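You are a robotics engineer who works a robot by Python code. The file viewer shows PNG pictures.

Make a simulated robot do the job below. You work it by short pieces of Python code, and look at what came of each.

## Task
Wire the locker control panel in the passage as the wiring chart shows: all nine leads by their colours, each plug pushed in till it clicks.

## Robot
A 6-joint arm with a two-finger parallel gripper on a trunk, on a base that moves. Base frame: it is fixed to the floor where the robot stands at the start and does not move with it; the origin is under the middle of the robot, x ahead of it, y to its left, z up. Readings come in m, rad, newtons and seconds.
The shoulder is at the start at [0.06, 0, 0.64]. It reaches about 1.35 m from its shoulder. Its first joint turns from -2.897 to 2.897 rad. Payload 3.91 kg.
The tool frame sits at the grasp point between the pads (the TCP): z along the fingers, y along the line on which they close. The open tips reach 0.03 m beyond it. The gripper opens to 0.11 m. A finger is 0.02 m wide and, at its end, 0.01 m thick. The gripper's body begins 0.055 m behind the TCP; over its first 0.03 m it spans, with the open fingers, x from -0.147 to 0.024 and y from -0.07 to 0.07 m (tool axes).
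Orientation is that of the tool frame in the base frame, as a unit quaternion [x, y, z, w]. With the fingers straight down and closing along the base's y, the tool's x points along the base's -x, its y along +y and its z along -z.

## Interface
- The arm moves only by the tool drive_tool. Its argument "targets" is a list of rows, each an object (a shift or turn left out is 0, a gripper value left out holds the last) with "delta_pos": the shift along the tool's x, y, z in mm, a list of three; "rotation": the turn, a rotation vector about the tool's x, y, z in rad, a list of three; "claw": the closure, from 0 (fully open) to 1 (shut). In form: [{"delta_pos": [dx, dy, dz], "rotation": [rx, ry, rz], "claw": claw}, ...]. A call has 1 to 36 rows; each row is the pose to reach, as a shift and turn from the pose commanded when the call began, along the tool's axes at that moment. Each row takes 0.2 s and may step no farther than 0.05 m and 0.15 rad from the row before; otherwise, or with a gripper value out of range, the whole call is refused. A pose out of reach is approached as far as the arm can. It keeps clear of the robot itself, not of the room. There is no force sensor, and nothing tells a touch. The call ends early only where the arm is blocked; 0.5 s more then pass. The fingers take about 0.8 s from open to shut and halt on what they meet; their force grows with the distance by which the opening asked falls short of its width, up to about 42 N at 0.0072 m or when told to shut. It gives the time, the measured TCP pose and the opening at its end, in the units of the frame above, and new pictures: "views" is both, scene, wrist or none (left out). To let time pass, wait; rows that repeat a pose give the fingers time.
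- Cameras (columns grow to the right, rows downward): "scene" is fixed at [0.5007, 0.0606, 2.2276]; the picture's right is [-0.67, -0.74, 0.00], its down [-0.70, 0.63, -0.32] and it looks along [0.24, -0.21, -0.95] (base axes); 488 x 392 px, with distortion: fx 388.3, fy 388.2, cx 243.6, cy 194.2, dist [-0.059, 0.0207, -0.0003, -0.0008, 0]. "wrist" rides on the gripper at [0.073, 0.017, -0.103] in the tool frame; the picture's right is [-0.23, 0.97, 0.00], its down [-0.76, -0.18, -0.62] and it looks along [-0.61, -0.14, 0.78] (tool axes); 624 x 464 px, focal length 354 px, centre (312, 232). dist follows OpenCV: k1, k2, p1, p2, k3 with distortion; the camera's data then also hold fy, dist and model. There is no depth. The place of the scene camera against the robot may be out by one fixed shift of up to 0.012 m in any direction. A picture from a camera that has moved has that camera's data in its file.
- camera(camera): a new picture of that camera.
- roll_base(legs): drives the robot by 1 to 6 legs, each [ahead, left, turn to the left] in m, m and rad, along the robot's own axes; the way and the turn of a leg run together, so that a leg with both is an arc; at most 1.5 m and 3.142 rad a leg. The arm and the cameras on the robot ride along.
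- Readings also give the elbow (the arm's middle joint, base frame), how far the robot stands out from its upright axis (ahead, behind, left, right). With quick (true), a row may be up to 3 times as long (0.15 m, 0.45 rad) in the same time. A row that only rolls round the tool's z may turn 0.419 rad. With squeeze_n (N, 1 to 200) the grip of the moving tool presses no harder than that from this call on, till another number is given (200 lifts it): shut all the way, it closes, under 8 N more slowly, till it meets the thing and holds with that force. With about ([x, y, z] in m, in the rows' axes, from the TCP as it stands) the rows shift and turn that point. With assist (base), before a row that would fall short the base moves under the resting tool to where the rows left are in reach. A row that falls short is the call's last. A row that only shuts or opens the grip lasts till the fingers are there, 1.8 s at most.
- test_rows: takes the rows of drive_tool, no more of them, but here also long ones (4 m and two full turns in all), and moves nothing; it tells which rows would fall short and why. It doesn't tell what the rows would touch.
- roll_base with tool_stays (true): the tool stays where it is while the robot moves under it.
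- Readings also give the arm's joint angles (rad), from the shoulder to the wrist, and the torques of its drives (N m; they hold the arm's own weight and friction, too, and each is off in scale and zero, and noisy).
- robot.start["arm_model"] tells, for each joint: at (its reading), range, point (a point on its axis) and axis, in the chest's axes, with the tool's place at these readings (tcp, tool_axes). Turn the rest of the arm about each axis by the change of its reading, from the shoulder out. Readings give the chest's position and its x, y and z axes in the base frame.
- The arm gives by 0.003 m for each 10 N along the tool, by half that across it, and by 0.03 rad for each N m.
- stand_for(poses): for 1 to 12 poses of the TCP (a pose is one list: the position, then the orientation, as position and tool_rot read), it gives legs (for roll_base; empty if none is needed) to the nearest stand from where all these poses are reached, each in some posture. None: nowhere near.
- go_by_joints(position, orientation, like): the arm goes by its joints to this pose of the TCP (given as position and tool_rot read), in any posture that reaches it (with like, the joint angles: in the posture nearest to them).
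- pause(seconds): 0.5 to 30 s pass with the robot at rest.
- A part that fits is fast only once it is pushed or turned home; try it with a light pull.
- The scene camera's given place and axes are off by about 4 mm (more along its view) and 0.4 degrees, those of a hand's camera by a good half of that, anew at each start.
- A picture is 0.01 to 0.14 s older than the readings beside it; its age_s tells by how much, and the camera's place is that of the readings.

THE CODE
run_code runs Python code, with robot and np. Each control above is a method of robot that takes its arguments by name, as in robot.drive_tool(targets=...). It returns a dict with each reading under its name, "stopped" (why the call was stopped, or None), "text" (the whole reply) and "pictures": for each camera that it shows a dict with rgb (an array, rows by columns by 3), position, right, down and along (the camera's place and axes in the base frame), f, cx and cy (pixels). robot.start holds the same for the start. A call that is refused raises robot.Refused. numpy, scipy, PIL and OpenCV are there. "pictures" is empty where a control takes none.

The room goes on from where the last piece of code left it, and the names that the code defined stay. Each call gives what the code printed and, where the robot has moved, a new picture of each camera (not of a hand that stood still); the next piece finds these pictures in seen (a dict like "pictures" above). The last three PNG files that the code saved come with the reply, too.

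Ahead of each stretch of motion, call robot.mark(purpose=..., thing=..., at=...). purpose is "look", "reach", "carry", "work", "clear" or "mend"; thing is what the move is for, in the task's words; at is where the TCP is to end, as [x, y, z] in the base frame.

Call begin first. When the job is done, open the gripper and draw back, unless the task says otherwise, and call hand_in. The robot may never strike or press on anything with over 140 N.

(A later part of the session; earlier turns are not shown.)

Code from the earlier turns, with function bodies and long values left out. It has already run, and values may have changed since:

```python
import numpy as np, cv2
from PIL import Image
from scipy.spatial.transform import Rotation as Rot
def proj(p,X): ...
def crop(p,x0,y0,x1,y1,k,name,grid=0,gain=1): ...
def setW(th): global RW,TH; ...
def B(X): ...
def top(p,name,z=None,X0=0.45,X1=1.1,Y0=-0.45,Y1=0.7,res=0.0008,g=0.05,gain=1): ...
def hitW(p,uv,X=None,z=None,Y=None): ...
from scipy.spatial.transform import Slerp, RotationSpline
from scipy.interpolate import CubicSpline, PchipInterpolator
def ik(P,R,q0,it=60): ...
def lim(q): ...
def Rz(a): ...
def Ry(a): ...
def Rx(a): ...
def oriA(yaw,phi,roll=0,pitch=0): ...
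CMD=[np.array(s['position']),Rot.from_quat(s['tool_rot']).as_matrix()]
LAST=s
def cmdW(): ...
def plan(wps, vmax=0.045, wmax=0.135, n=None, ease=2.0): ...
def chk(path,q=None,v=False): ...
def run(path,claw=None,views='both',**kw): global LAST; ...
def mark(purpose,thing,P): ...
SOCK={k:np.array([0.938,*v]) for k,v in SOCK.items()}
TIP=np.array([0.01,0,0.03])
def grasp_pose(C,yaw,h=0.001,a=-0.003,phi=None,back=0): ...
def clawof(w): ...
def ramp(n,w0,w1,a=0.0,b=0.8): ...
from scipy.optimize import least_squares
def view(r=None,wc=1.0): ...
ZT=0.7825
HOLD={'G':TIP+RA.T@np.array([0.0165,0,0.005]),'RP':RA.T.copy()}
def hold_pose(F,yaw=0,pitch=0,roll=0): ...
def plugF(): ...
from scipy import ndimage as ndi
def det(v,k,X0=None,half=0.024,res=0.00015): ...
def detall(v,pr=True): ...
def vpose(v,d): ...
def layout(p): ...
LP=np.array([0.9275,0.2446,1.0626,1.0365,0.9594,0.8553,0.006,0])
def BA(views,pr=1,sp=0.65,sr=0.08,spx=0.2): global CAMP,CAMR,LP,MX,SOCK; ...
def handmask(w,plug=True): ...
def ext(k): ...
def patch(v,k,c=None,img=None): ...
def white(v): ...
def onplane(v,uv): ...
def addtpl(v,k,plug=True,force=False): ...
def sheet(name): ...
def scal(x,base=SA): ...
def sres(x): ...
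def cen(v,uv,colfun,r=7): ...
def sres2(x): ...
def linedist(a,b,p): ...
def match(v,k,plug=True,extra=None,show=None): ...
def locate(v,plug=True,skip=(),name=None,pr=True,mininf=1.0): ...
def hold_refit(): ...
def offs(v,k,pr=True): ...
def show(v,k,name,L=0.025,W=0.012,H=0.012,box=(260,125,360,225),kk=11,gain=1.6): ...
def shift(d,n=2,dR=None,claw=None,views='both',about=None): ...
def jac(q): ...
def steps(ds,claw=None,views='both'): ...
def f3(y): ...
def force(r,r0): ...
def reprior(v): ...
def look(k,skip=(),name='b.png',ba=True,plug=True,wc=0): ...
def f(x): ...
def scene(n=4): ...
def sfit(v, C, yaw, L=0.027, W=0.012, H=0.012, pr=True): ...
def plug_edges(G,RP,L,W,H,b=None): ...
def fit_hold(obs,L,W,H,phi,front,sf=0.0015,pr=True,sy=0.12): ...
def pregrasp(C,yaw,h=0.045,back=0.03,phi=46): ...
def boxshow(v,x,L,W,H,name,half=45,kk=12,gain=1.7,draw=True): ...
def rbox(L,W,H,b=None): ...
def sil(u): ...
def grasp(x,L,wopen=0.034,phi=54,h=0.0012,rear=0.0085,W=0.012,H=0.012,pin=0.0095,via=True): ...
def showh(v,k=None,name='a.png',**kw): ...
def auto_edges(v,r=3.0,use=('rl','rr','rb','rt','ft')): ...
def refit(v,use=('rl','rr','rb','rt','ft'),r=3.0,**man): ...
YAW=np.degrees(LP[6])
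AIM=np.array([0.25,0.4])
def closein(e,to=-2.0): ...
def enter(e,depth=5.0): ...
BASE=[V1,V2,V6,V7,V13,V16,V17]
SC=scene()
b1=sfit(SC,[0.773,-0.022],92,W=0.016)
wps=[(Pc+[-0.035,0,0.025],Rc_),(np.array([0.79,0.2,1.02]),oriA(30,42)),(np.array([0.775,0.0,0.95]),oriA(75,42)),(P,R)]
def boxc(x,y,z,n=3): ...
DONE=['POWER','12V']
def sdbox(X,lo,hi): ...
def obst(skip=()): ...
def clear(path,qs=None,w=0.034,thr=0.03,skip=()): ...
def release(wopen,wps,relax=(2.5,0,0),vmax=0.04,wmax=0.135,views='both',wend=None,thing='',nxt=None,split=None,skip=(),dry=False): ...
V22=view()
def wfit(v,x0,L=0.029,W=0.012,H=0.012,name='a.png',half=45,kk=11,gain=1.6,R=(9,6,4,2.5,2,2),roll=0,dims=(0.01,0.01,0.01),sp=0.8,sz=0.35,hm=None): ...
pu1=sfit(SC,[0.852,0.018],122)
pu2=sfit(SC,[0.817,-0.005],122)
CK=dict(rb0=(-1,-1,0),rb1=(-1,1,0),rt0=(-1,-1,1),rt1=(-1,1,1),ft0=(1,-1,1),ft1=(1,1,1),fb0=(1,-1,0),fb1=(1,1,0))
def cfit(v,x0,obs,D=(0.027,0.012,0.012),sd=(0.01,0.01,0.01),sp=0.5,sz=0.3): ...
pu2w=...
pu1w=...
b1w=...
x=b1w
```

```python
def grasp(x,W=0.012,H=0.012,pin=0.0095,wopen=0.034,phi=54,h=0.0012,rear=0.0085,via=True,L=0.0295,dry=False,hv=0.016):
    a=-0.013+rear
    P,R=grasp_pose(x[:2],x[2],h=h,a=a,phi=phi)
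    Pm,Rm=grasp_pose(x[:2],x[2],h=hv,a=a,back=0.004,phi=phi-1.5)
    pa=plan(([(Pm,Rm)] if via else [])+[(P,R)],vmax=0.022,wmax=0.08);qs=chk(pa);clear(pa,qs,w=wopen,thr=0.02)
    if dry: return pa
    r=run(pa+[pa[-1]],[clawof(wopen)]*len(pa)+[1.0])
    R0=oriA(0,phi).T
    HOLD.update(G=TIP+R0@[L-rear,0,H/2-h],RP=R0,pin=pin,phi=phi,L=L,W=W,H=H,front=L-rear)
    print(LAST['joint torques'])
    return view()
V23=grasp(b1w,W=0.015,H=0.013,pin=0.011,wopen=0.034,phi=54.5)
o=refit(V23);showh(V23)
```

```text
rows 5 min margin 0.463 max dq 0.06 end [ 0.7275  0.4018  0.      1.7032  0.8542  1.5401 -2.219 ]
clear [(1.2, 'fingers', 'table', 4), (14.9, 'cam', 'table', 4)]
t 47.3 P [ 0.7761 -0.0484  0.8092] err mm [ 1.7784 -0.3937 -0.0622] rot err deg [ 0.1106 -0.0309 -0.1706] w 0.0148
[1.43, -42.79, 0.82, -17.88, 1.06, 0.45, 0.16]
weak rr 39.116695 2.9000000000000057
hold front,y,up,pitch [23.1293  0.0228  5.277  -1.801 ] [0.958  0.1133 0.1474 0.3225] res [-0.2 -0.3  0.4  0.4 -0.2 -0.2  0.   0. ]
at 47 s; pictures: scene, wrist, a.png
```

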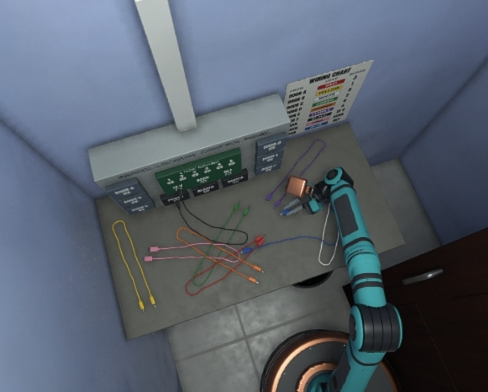

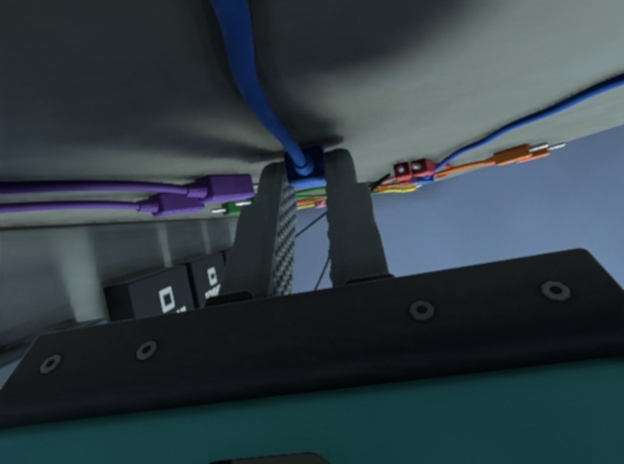

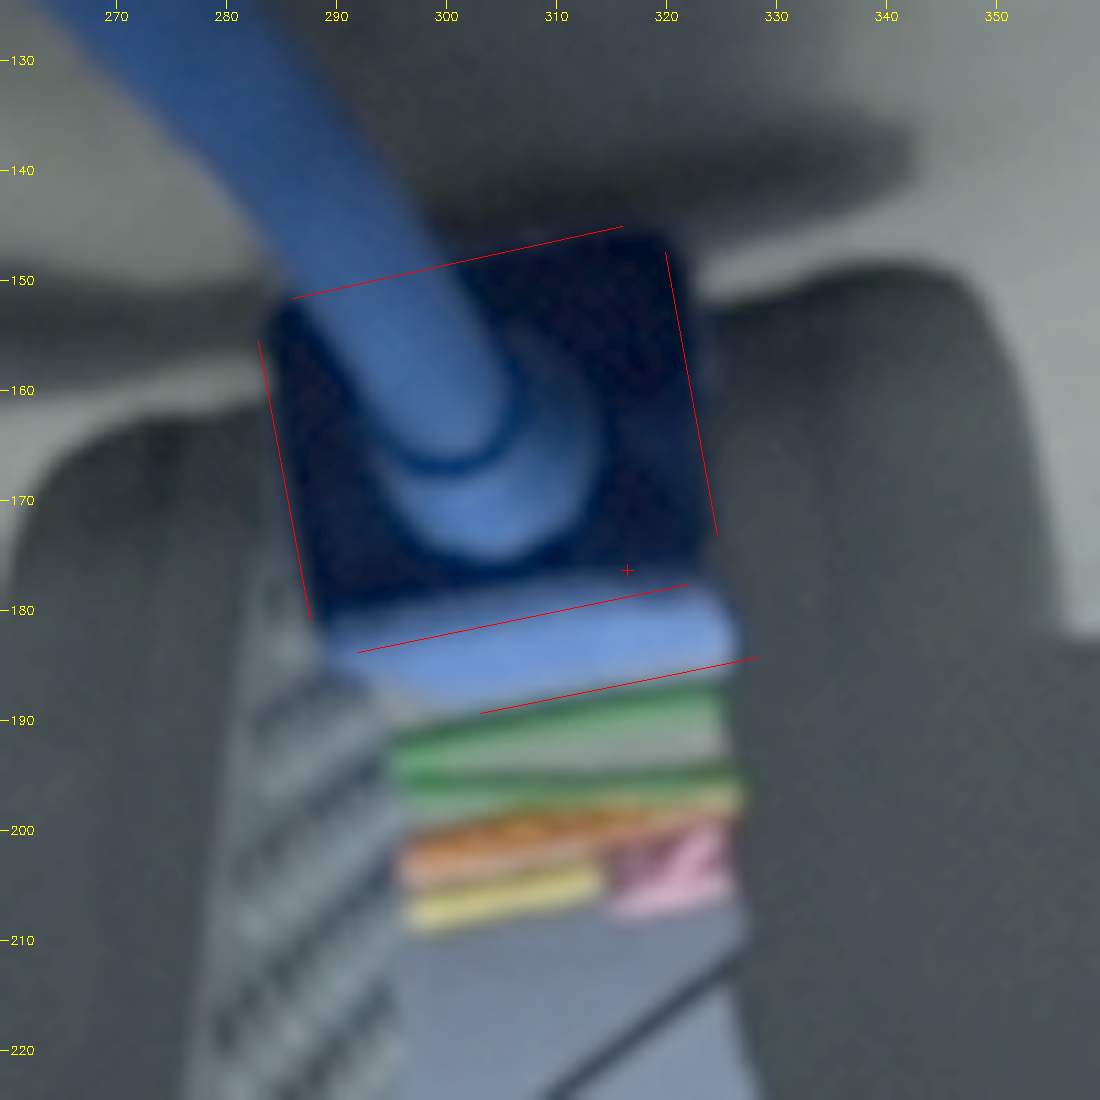

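```python
def fit_hold(obs,L,W,H,phi,front,sf=0.0015,spitch=2.5,pr=True,sy=0.12):
    R0=oriA(0,phi).T
    def mk(x): return TIP+R0@(x[:3]*1e-3),R0@Ry(x[3])
    def f(x):
        E=plug_edges(*mk(x),L,W,H)
        return np.concatenate([linedist(*E[k],np.array(p,float))/{'ft':0.35,'rt':1.0}.get(k,0.7) for k,p in obs.items()]+[[(x[0]-front*1e3)/(sf*1e3),x[1]/sy,x[3]/spitch]])
    o=least_squares(f,[front*1e3,0,5,0]);sd=np.sqrt(np.diag(np.linalg.inv(o.jac.T@o.jac)))
    if pr: print('hold front,y,up,pitch',np.round(o.x,2),np.round(sd,2),'res',np.round(o.fun[:-3],1))
    return mk(o.x)
def refit(v,use=('rl','rr','rb','ft'),r=3.0,spitch=0.8,sf=0.002,**man):
    o=auto_edges(v,r,[u for u in use if u not in man]);o.update(man)
    HOLD['fit']=(o,HOLD['L'],HOLD['W'],HOLD['H'],HOLD['phi'],HOLD['front'],sf,spitch);hold_refit();return o
refit(V23,ft=[(305,188.7),(322,185.2)],rr=[(321,150)])
def carry(k,wps,gap=0.008,pitch=0,roll=0,vmax=0.04,wmax=0.135,dry=False,pre=(0.04,0,0.008),skip=()):
    D=HOLD['pin']+gap;T=SOCK[k]+[0,AIM[0]*1e-3,AIM[1]*1e-3];YAW=np.degrees(LP[6])
    wp=wps+[hold_pose(T+[-D-pre[0],pre[1],pre[2]],YAW,pitch,roll),hold_pose(T-[D,0,0],YAW,pitch,roll)]
    pa=plan(wp,vmax=vmax,wmax=wmax);qs=chk(pa);c=clear(pa+[hold_pose(T,YAW,pitch,roll)],np.r_[qs,qs[-1:]],w=HOLD['W'],thr=0.02,skip=skip)
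    if dry: return pa
    assert c[0][0]>0.5 and min(lim(q) for q in qs)>0.01
    return run(pa)
F0=plugF()
wps=[hold_pose(F0+[0,0.004,0.05],92),hold_pose([0.80,0.06,0.915],50),hold_pose([0.835,0.11,0.90],10)]
pa=carry('ROUTER',wps,dry=True)
```

```text
hold front,y,up,pitch [22.67  0.08  5.11 -0.78] [1.01 0.11 0.15 0.47] res [-0.4 -0.3 -0.4 -0.4  0.3  0.1 -0.8]
rows 17 min margin 0.454 max dq 0.84 end [ 0.2518  0.1786  0.      1.882  -0.6949  0.1933  0.7766]
clear [(5.9, 'gopro', 'board', 17), (8.8, 'fingers', 'table', 0), (9.8, 'fingers', 'board', 17)]
at 47 s; pictures: none, as the robot has not moved
```

```python
def plan(wps,vmax=0.045,wmax=0.135,n=None,ease=2.0,qmax=0.26):
    P0,R0=cmdW()
    Ps=np.array([P0]+[np.array(w[0],float) for w in wps]);Rs=Rot.from_matrix(np.array([R0]+[w[1] for w in wps]))
    seg=[max(np.linalg.norm(Ps[i+1]-Ps[i])/vmax,(Rs[i+1]*Rs[i].inv()).magnitude()/wmax,1e-3) for i in range(len(wps))]
    t=np.r_[0,np.cumsum(seg)]
    fp=PchipInterpolator(t,Ps)
    qq=Rs.as_quat()
    for i in range(1,len(qq)):
        if qq[i]@qq[i-1]<0: qq[i]*=-1
    fq=PchipInterpolator(t,qq);fr=(lambda a:Rot.from_quat(fq(a))) if len(wps)>1 else Slerp(t,Rs)
    tt=np.linspace(0,t[-1],160);pp=fp(tt);rr=fr(tt);RR=rr.as_matrix()
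    ds=np.maximum(np.linalg.norm(np.diff(pp,axis=0),axis=1)/vmax,(rr[1:]*rr[:-1].inv()).magnitude()/wmax)+1e-9
    if n is None:
        q=np.array(LAST['joint angles']);qs=[]
        for P,R in zip(pp,RR): q,_=ik(B(P),RW@R,q,20);qs.append(q)
        ds=np.maximum(ds,np.abs(np.diff(qs,axis=0)).max(1)/qmax)
    S=np.r_[0,np.cumsum(ds)];L=S[-1]
    N=int(np.ceil(L+min(ease,np.sqrt(L)*ease/2))) if n is None else n
    N=max(N,1);e=min(N-L if N>L else 0,N/2.)
    x=np.linspace(0,N,2001);v=np.minimum(1,np.minimum(x,N-x)/max(e,1e-6));c=np.r_[0,np.cumsum((v[1:]+v[:-1])/2)];c=c/c[-1]*L
    ti=np.interp(np.interp(np.arange(1,N+1),x,c),S,tt);ti=np.clip(ti,0,t[-1]);ti[-1]=t[-1]
    return [(fp(a),fr(a).as_matrix()) for a in ti]
wps=[hold_pose(F0+[0,0.004,0.05],92,3),hold_pose([0.79,0.06,0.91],45,12),hold_pose([0.83,0.115,0.895],2,9)]
pa=carry('ROUTER',wps,dry=True)
mark('carry','blue lead, first plug to ROUTER',hold_pose(SOCK['ROUTER'],YAW)[0])
r=carry('ROUTER',wps)
VIEWS=BASE.copy()
V24,e,f_,ang=look('ROUTER',skip=DONE,wc=1);showh(V24,'ROUTER')
```

```text
rows 20 min margin 0.463 max dq 0.26 end [ 0.2518  0.1786  0.      1.882  -0.6949  0.1933  0.7766]
clear [(5.9, 'gopro', 'board', 20), (8.9, 'fingers', 'table', 0), (9.8, 'fingers', 'board', 20)]
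rows 20 min margin 0.463 max dq 0.26 end [ 0.2518  0.1786  0.      1.882  -0.6949  0.1933  0.7766]
clear [(5.9, 'gopro', 'board', 20), (8.9, 'fingers', 'table', 0), (9.8, 'fingers', 'board', 20)]
t 51.8 P [0.869  0.1295 0.8771] err mm [ 1.0469 -0.1426  0.1642] rot err deg [ 0.1557 -0.1624 -0.0235] w 0.0148
F det [ 0.    0.1  -0.36]
READER det [ 0.   -0.23 -0.63]
ROUTER tpl [ 0.   -0.09 -0.47] inf 3.9 bad 0.10 
layout [ 927.2  244.6 1062.4 1036.4  959.4  855.4    6.4   -0.1] sd [0.8 0.3 0.3 0.3 0.3 0.3 1.5 0.6]
mount [ 0.91  1.63  1.41  0.05 -0.09  0.16  0.88] [0.42 0.27 0.69 0.07 0.07 0.06 0.23] chi2 38 83
[-0.25 -0.06  0.41  0.05 -0.   -0.01] {'F': (-0.0, 0.0), 'READER': (0.0, 0.1), 'ROUTER': (-0.0, -0.1)}
tau [1.48, -34.26, 1.25, -18.77, -0.11, -1.13, -0.02]
ROUTER tip mm [-7.47  0.58  1.52] front mm [-18.47   0.59   1.48] yaw,pitch,roll [-0.05 -0.16  0.23] pose-cmd [0.43 0.01 0.84]
at 52 s; pictures: scene, wrist, b.png, a.png
```

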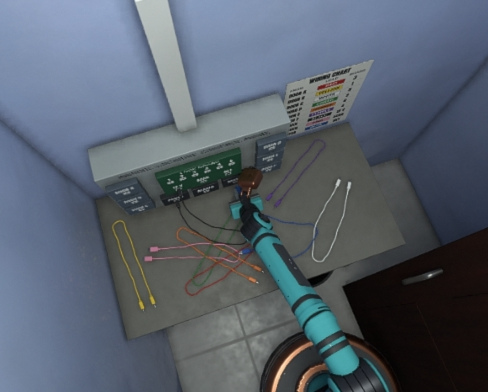

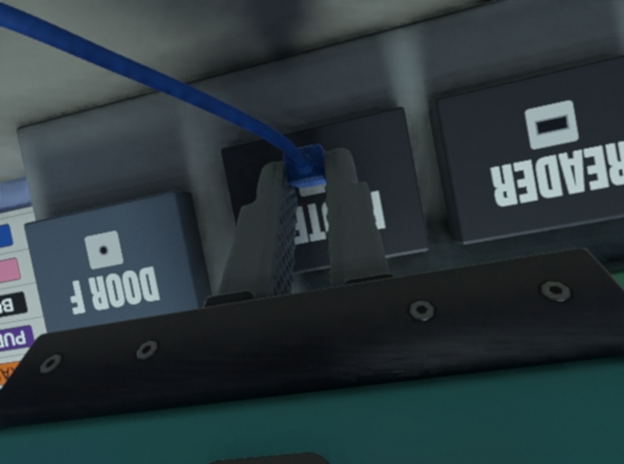

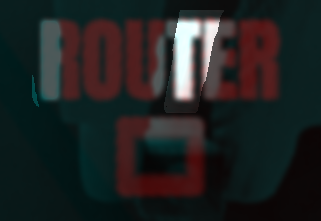

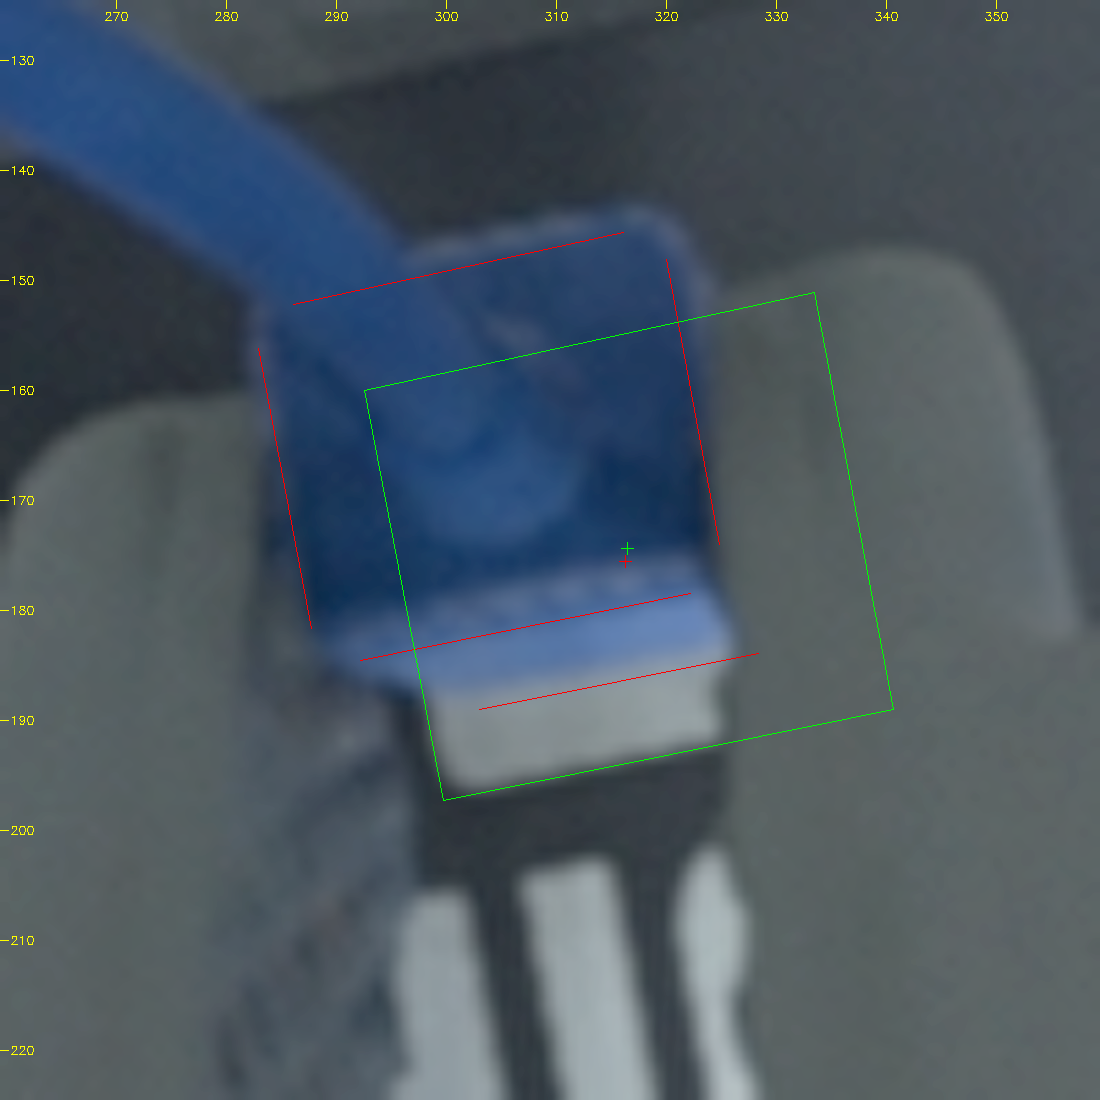

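```python
HOLD['front']=0.022
o=refit(V24,use=('ft',),rb=[(303,146.7),(315,144.0)],rl=[(282.6,156)],rr=[(321.5,149)]);print(o['ft'])
e,f_,ang=offs(V24,'ROUTER');R0=LAST
mark('work','blue lead, plug into ROUTER',hold_pose(SOCK['ROUTER'],YAW)[0])
AIM=np.array([0.35,0.45])
def enter(e,depth=4.0):
    d=np.r_[depth-e[0]*1e3,AIM-e[1:]*1e3];print('cmd',np.round(d,2))
    n=max(3,int(np.ceil(d[0]/2.4)));m=max(1,int((-e[0]*1e3-1.5)/d[0]*n))
    return steps([d*[(i+1)/n,min(1,(i+1)/m),min(1,(i+1)/m)] for i in range(n)])
enter(e,5)
V25,e,f_,ang=look('ROUTER',skip=DONE);print(force(LAST,R0));showh(V25,'ROUTER')
```

```text
hold front,y,up,pitch [22.39  0.08  4.45 -0.55] [1.16 0.11 0.16 0.48] res [ 0.1  0.2 -0.2 -0.3  0.3 -1.8]
[(305.3005486081032, 187.10849104512783), (320.499893833231, 184.03128418291908)]
ROUTER tip mm [-7.76  0.59  0.81] front mm [-18.76   0.59   0.82] yaw,pitch,roll [-0.05  0.06  0.23] pose-cmd [0.43 0.01 0.84]
cmd [12.76 -0.24 -0.36]
t 53.3 P [0.8791 0.1289 0.8773] err mm [-1.6275 -0.6101  0.7238] rot err deg [ 0.1852 -0.0517 -0.1341] w 0.0148
F det [ 0.   -0.17  0.29]
READER det [ 0.   -0.02  0.06]
ROUTER tpl [ 0.   -0.    0.16] inf 3.5 bad 0.15 
layout [ 927.2  244.6 1062.5 1036.5  959.4  855.4    6.3   -0.2] sd [0.8 0.3 0.3 0.3 0.3 0.3 1.4 0.6]
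mount [ 0.9   1.62  1.41  0.04 -0.09  0.16  0.88] [0.41 0.27 0.69 0.07 0.07 0.06 0.23] chi2 39 89
[ 0.07 -0.01 -0.15  0.04  0.    0.02] {'F': (0.0, -0.0), 'READER': (0.0, 0.0), 'ROUTER': (-0.1, -0.0)}
tau [0.22, -33.52, 1.07, -19.68, -0.21, -1.45, 0.13]
ROUTER tip mm [ 3.06  0.   -0.42] front mm [-7.94  0.02 -0.37] yaw,pitch,roll [-0.11  0.25  0.2 ] pose-cmd [-1.46 -0.29  0.15]
[-2.2541 -1.2008  0.0861]
at 53 s; pictures: scene, wrist, b.png, a.png
```

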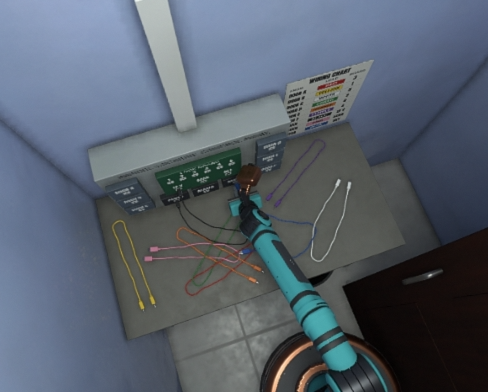

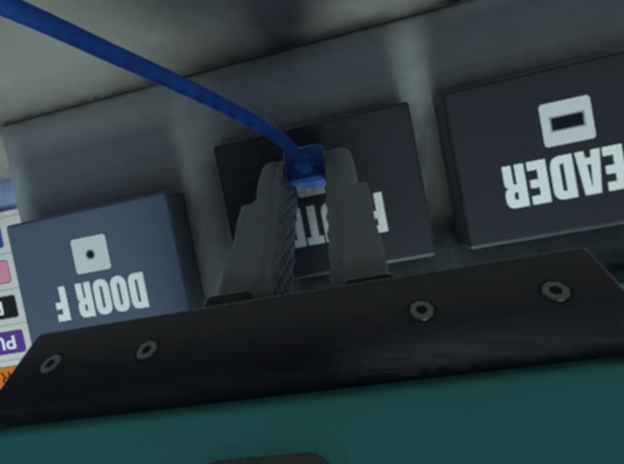

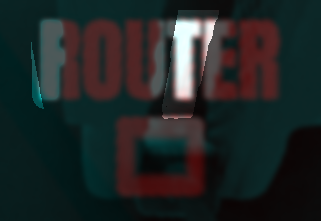

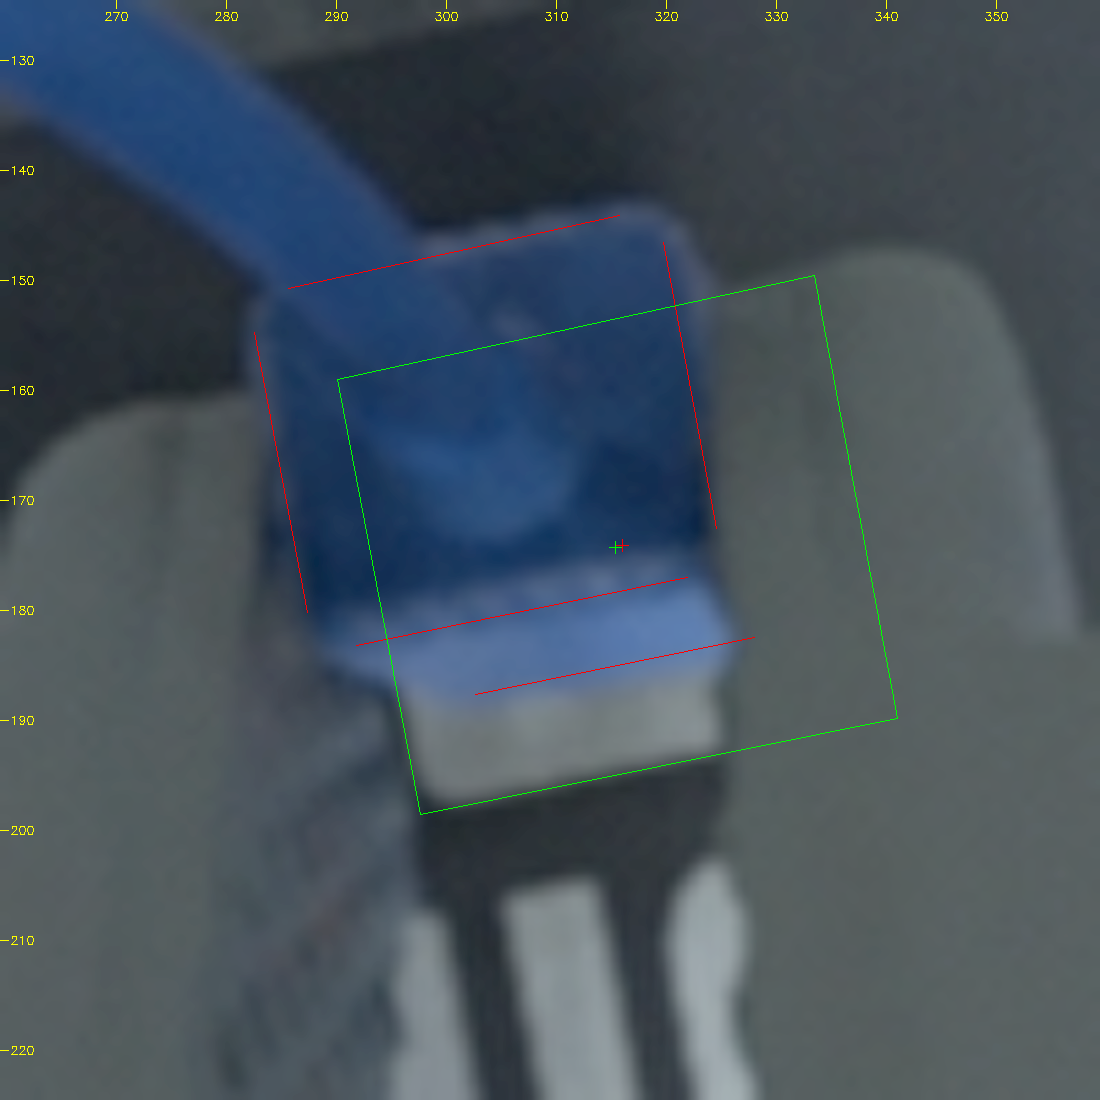

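```python
steps([(2.3,0.1,0.2),(4.6,0.1,0.3),(7,0.1,0.3)])
V26,e,f_,ang=look('ROUTER',skip=DONE);print(force(LAST,R0));showh(V26,'ROUTER')
```

```text
t 54.3 P [0.8839 0.1288 0.878 ] err mm [-3.8857 -0.8693  1.1238] rot err deg [ 0.1828  0.2098 -0.2345] w 0.0148
F det [ 0.   -0.56  0.39]
READER det [ 0.   -0.31  0.25]
ROUTER tpl [ 0.   -0.35  0.35] inf 3.5 bad 0.17 
layout [ 927.2  244.5 1062.5 1036.5  959.4  855.4    6.1   -0.2] sd [0.8 0.3 0.3 0.3 0.3 0.3 1.4 0.6]
mount [ 0.9   1.63  1.42  0.05 -0.09  0.16  0.87] [0.41 0.26 0.69 0.07 0.07 0.06 0.23] chi2 40 95
[ 0.12  0.27 -0.29  0.03  0.01  0.03] {'F': (0.0, 0.0), 'READER': (0.0, 0.0), 'ROUTER': (-0.1, -0.1)}
tau [2.43, -31.93, -0.61, -22.65, -0.23, -2.21, 0.0]
ROUTER tip mm [ 8.14  0.05 -0.43] front mm [-2.86  0.08 -0.34] yaw,pitch,roll [-0.15  0.46  0.19] pose-cmd [-3.32 -0.35  0.09]
[-10.4509  -0.1364  -0.012 ]
at 55 s; pictures: scene, wrist, b.png, a.png
```

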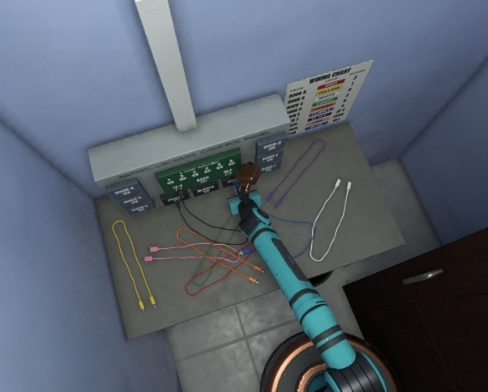

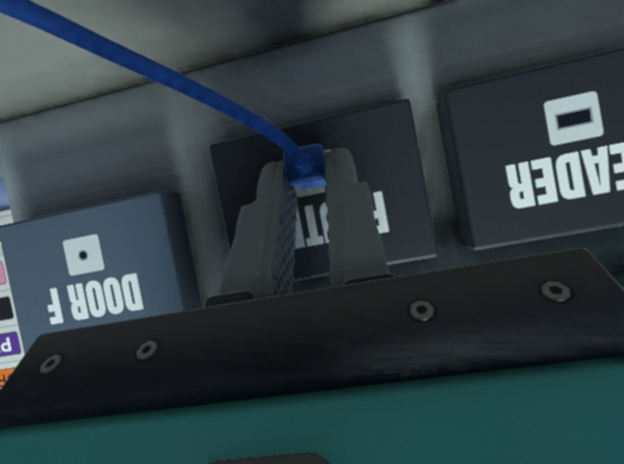

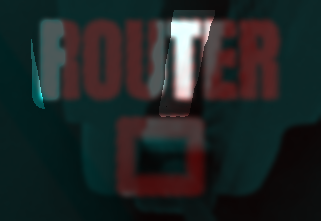

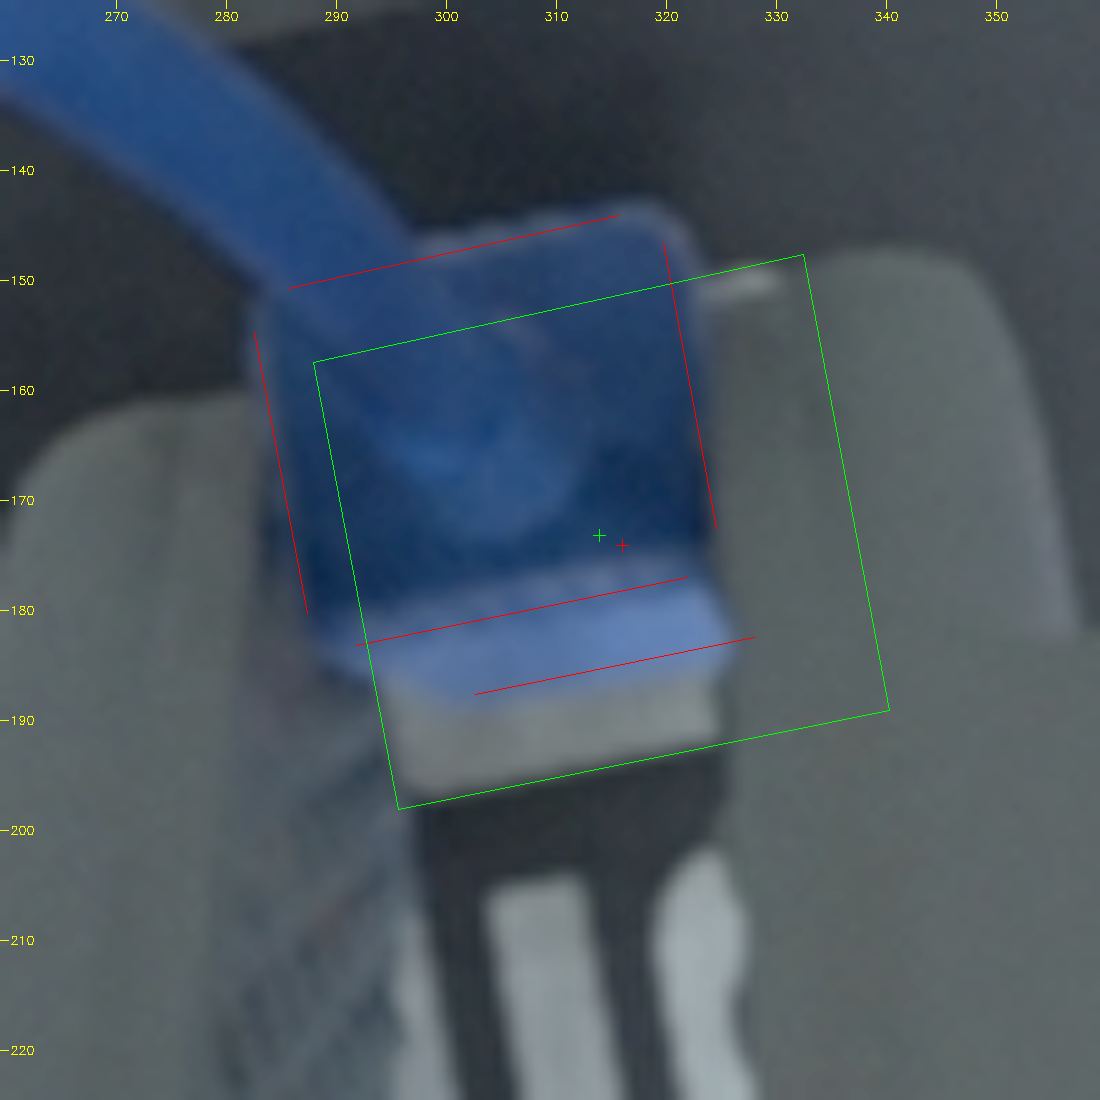

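```python
steps([(2.5,0,0),(5,0,0),(8,0,0),(11,0,0)])
V27,e,f_,ang=look('ROUTER',skip=DONE);print(force(LAST,R0));showh(V27,'ROUTER')
```

```text
t 55.7 P [0.889  0.1288 0.8782] err mm [-9.7779 -0.8915  1.3238] rot err deg [-0.047   1.0518 -0.3967] w 0.0148
F det [0.   0.36 0.1 ]
READER det [ 0.   -0.02  0.03]
ROUTER tpl [0.   0.18 0.07] inf 3.3 bad 0.20 
layout [ 927.2  244.5 1062.5 1036.5  959.4  855.4    6.2   -0.2] sd [0.8 0.3 0.3 0.3 0.3 0.3 1.4 0.6]
mount [ 0.9   1.6   1.42  0.04 -0.1   0.16  0.87] [0.41 0.26 0.69 0.07 0.07 0.06 0.23] chi2 40 101
[-0.21 -0.13 -0.03  0.02  0.    0.  ] {'F': (-0.0, -0.0), 'READER': (0.0, 0.0), 'ROUTER': (-0.0, 0.0)}
tau [-0.12, -29.66, 0.85, -31.11, -0.9, -5.81, 0.25]
ROUTER tip mm [12.88 -0.02 -0.5 ] front mm [ 1.88  0.06 -0.24] yaw,pitch,roll [-0.41  1.36 -0.04] pose-cmd [-9.19 -0.11  0.82]
[-30.6893  -4.7241  -2.4338]
at 56 s; pictures: scene, wrist, b.png, a.png
```

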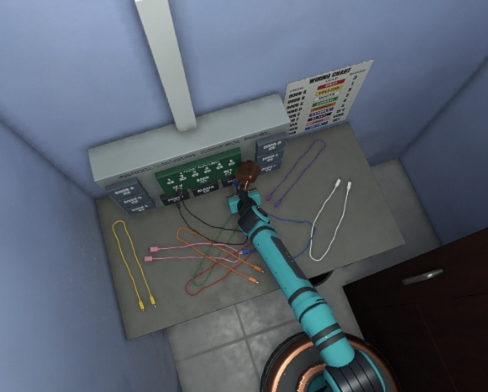

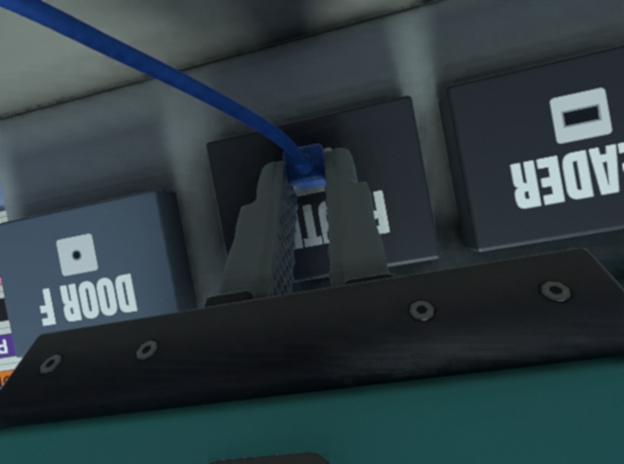

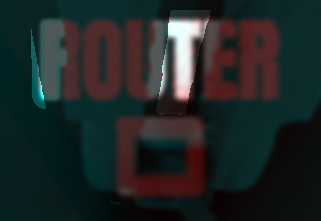

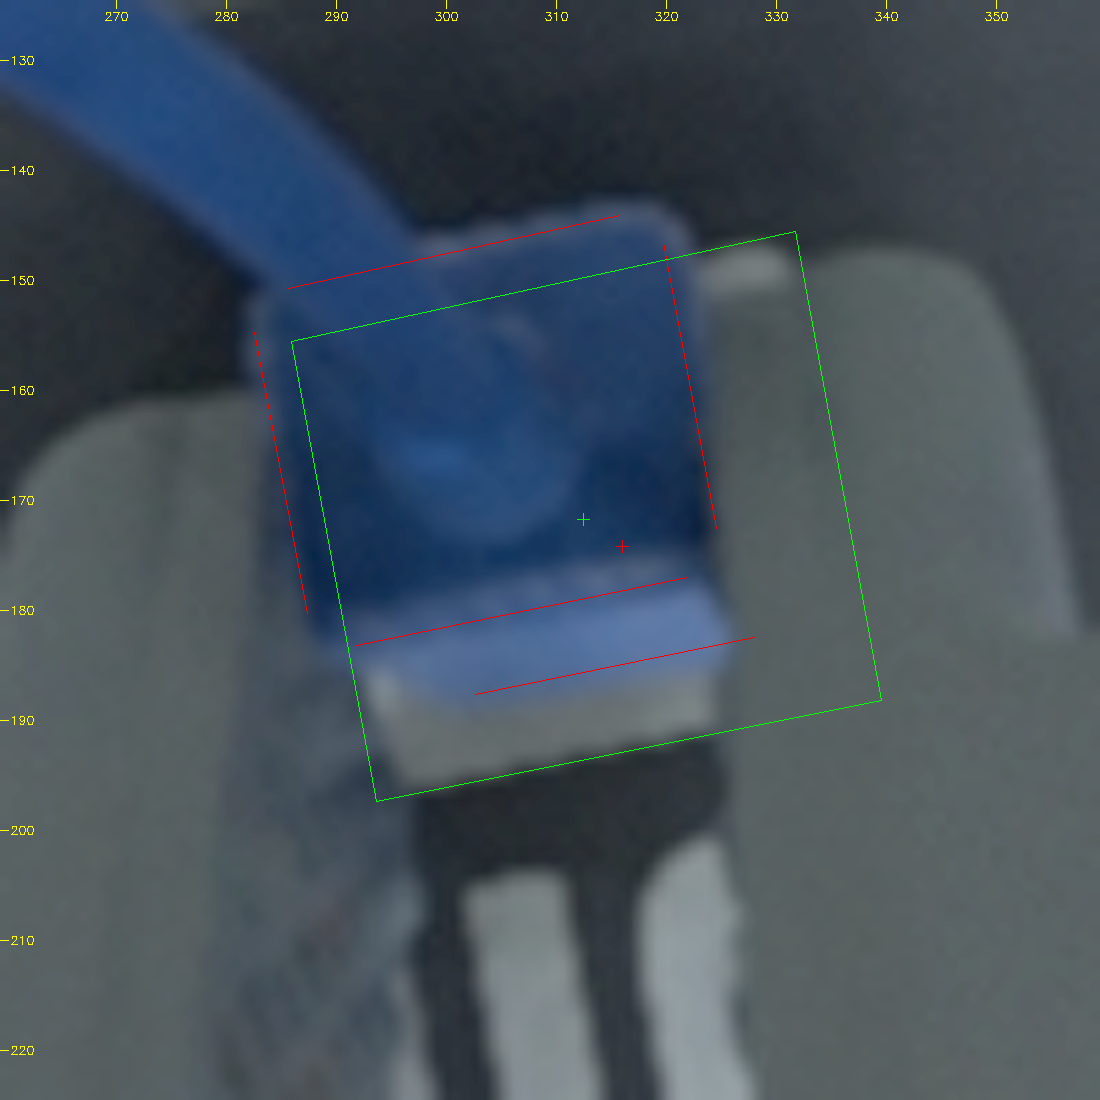

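```python
steps([(-4.5,0,0),(-9,0,0),(-12.3,0,0),(-13.7,0,0)])
V28,e,f_,ang=look('ROUTER',skip=DONE);print(force(LAST,R0))
SC=scene();top(SC,'a.png',X0=0.5,X1=0.95,Y0=-0.35,Y1=0.3,res=0.0005,gain=1.4)
```

```text
t 56.6 P [0.8883 0.1302 0.8766] err mm [ 3.2309  0.528  -0.2762] rot err deg [ 0.1889 -0.3128 -0.2847] w 0.0148
F det [ 0.    0.32 -0.5 ]
READER det [ 0.    0.52 -0.44]
ROUTER tpl [ 0.    0.43 -0.4 ] inf 3.7 bad 0.17 
layout [ 927.2  244.6 1062.4 1036.5  959.4  855.4    6.2   -0.2] sd [0.8 0.3 0.3 0.3 0.3 0.3 1.3 0.6]
mount [ 0.9   1.6   1.41  0.04 -0.09  0.16  0.87] [0.41 0.26 0.69 0.06 0.07 0.05 0.23] chi2 41 107
[ 0.12 -0.38  0.38 -0.01 -0.   -0.01] {'F': (0.0, 0.1), 'READER': (0.0, 0.0), 'ROUTER': (-0.0, -0.1)}
tau [-1.43, -36.08, -0.15, -16.95, 0.51, -0.72, -0.21]
ROUTER tip mm [12.81  0.1  -0.37] front mm [ 1.81  0.16 -0.38] yaw,pitch,roll [-0.3  -0.05  0.15] pose-cmd [ 3.88 -0.03 -0.35]
[ 8.1981 -2.893  -0.3284]
at 57 s; pictures: scene, wrist, b.png, a.png
```

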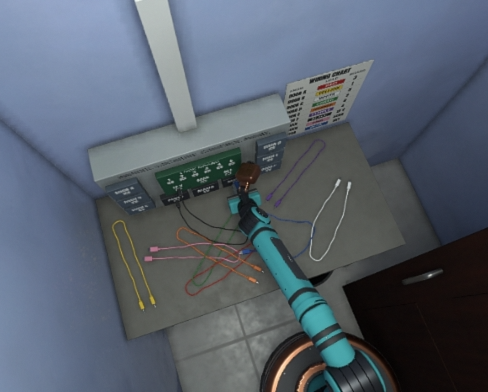

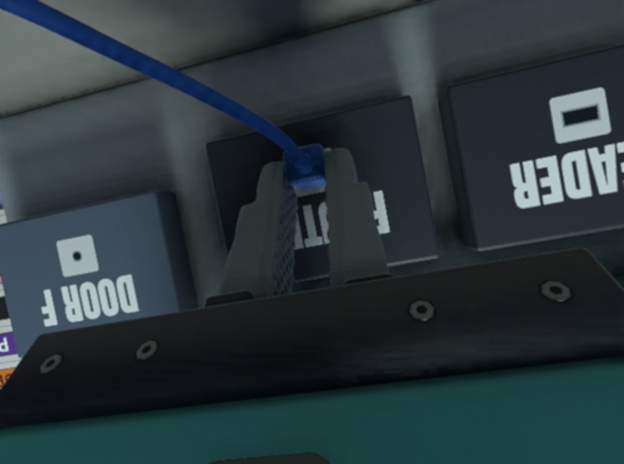

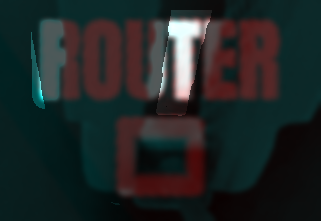

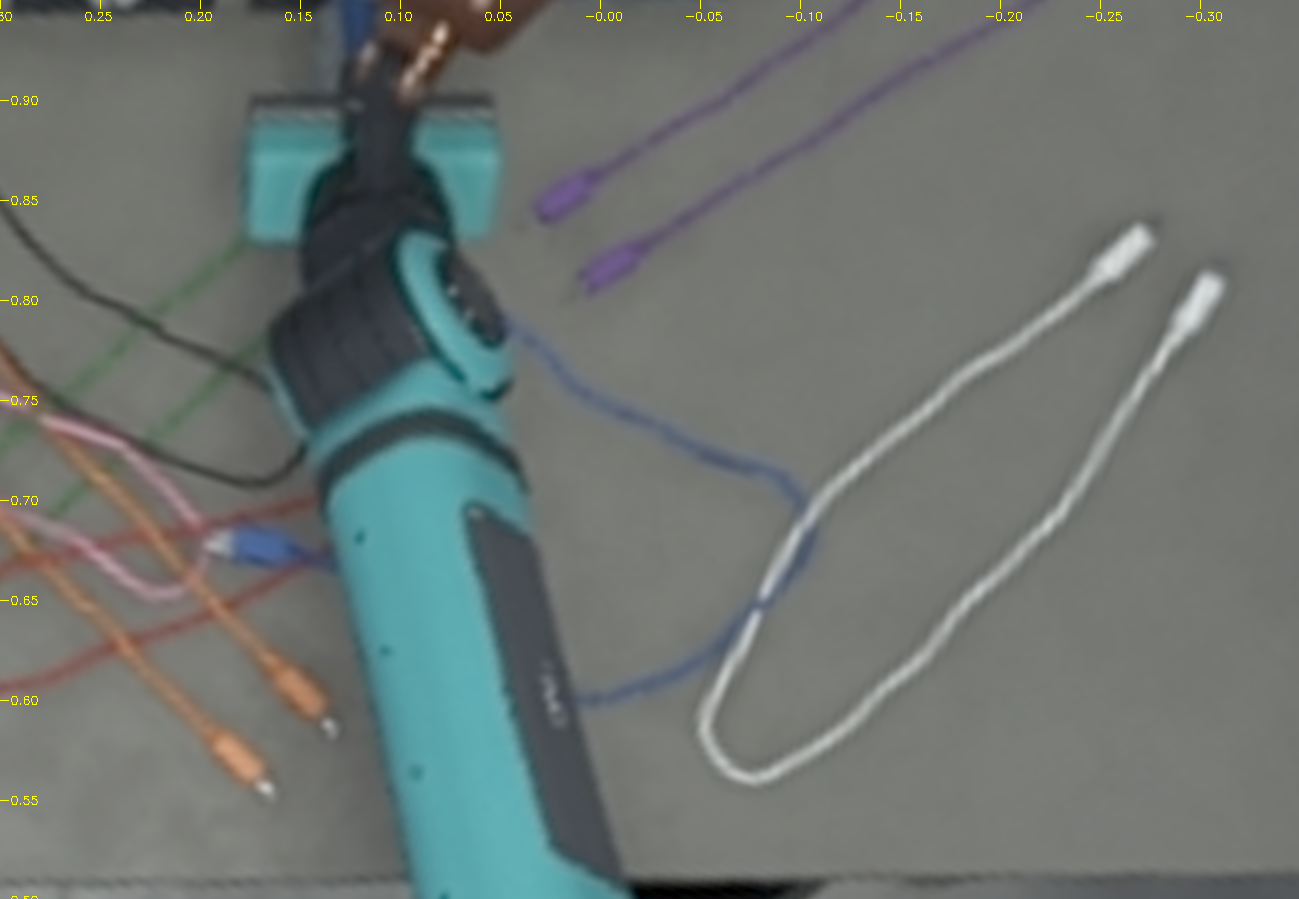

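```python
DONE.append('ROUTER');BASE.append(V24)
b2=sfit(SC,[0.677,0.171],80,W=0.015)
Pc,Rc_=cmdW()
P,R=pregrasp(b2[:2],b2[2],h=0.05,back=0.03,phi=42)
wps=[(Pc+[-0.035,0,0.025],oriA(0,53)),(np.array([0.77,0.125,0.925]),oriA(25,41)),(P,R)]
mark('reach','blue lead, second plug',grasp_pose(b2[:2],b2[2])[0])
r=release(0.034,wps,relax=(3.5,0,0),skip=['ROUTER'])
V29=view();boxshow(V29,b2,0.026,0.015,0.013,'a.png',draw=False,half=50,kk=11,gain=1.4)
```

```text
scene fit [ 0.6767  0.1726 87.5517]
rows 19 min margin 0.620 max dq 0.26 end [ 0.4676  0.1035  0.      1.9453  0.789   1.2308 -1.9136]
clear [(4.4, 'gopro', 'board', 0), (8.2, 'fingers', 'board', 0), (28.4, 'gopro', 'doorsR', 0)]
t 61.1 P [0.6727 0.1257 0.8622] err mm [-2.0461 -1.2717  0.7143] rot err deg [ 0.2298  0.1498 -0.0337] w 0.0338
at 61 s; pictures: scene, wrist, a.png
```

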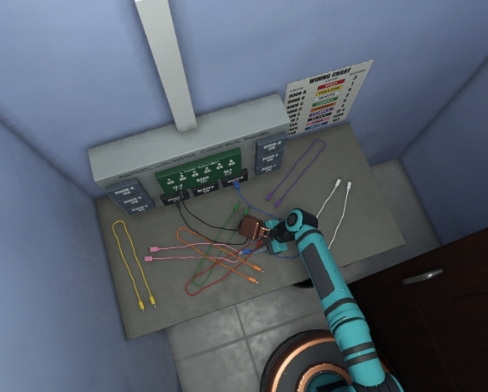

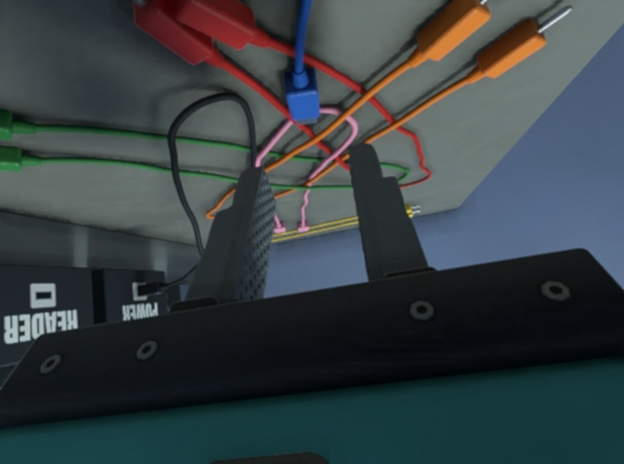

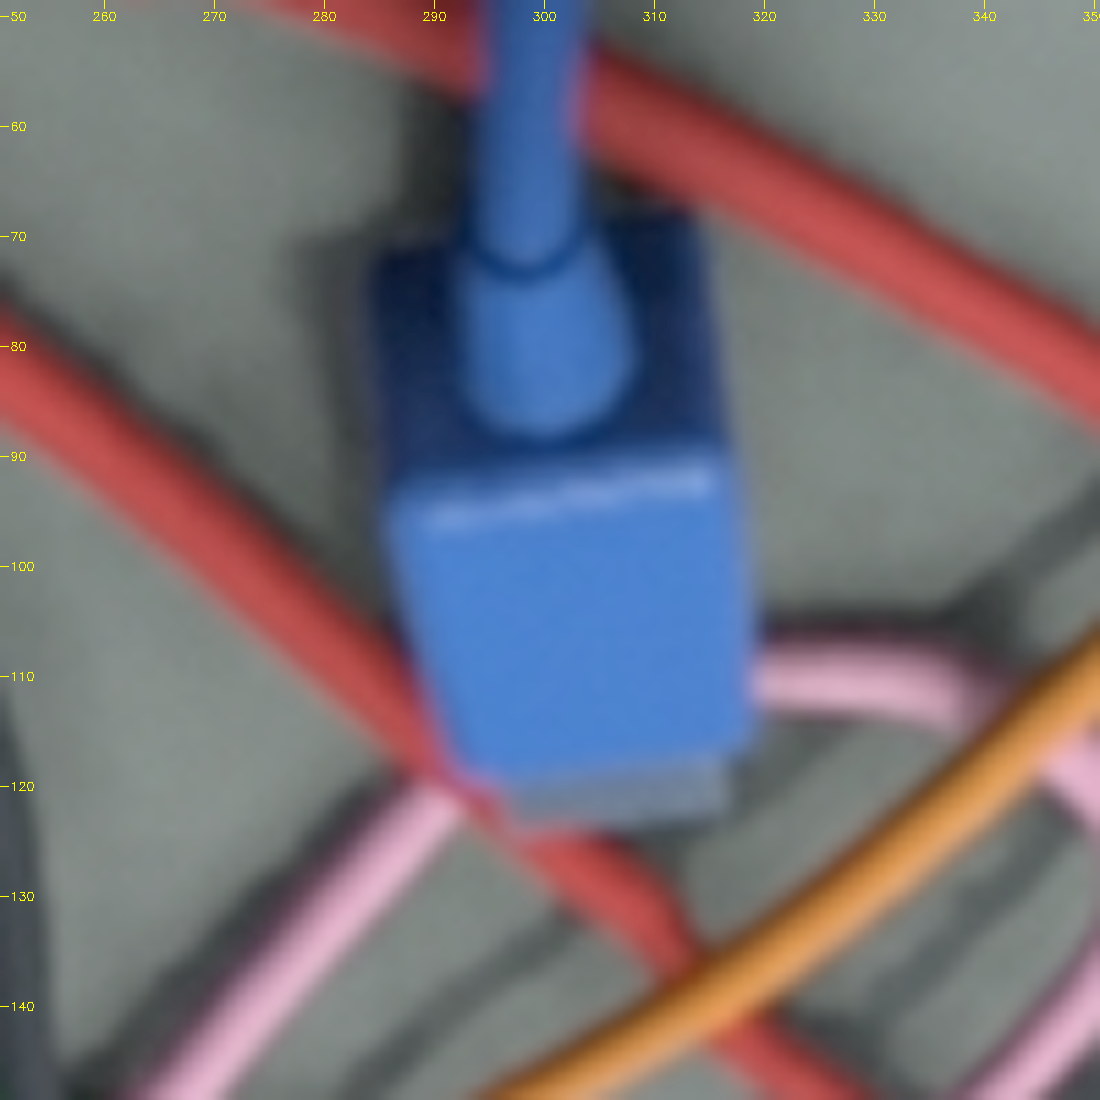

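```python
b2w=cfit(V29,b2,dict(rb0=(283.6,71.2),rb1=(314,67.3),rt0=(285.8,96),rt1=(317,91.7),ft0=(292.3,120),ft1=(319.3,116.6)),D=(0.026,0.015,0.0128))
def topg(v,name,C,half=0.06,res=0.00013,g=None,z=None,gain=1.3):
    im=top(v,None,z=ZT+0.003 if z is None else z,X0=C[0]-half,X1=C[0]+half,Y0=C[1]-half,Y1=C[1]+half,res=res,g=0.01,gain=gain)
    f=lambda p:(int((C[1]+half-p[1])/res),int((C[0]+half-p[0])/res))
    if g is not None:
        x,W,wo,rear=g;d=Rz(x[2]);Q=lambda a,b:f(np.r_[x[:2],0]+d@[a,b,0])
        cv2.polylines(im,[np.array([Q(-.013,-W/2),Q(.013,-W/2),Q(.013,W/2),Q(-.013,W/2)])],True,(255,255,0),1)
        a=-0.013+rear
        for sg in(-1,1): cv2.polylines(im,[np.array([Q(a-.005,sg*wo/2),Q(a+.003,sg*wo/2),Q(a+.003,sg*(wo/2+.011)),Q(a-.005,sg*(wo/2+.011))])],True,(0,255,255),1)
    Image.fromarray(im).save(name)
topg(V29,'a.png',b2w,g=(b2w,0.015,0.022,0.0085))
crop(V29,120,265,190,310,16,'b.png',10,gain=1.8)
top(V29,'c.png',z=ZT+0.005,X0=0.55,X1=0.88,Y0=0.08,Y1=0.45,res=0.0003,g=0.02,gain=1.2)
```

```text
corner fit [675.5 169.7  80.2  -0.2   0.8  26.   15.   12.8] max res 1.3 shift mm [-1.1 -2.9]
at 61 s; pictures: a.png, b.png, c.png
```

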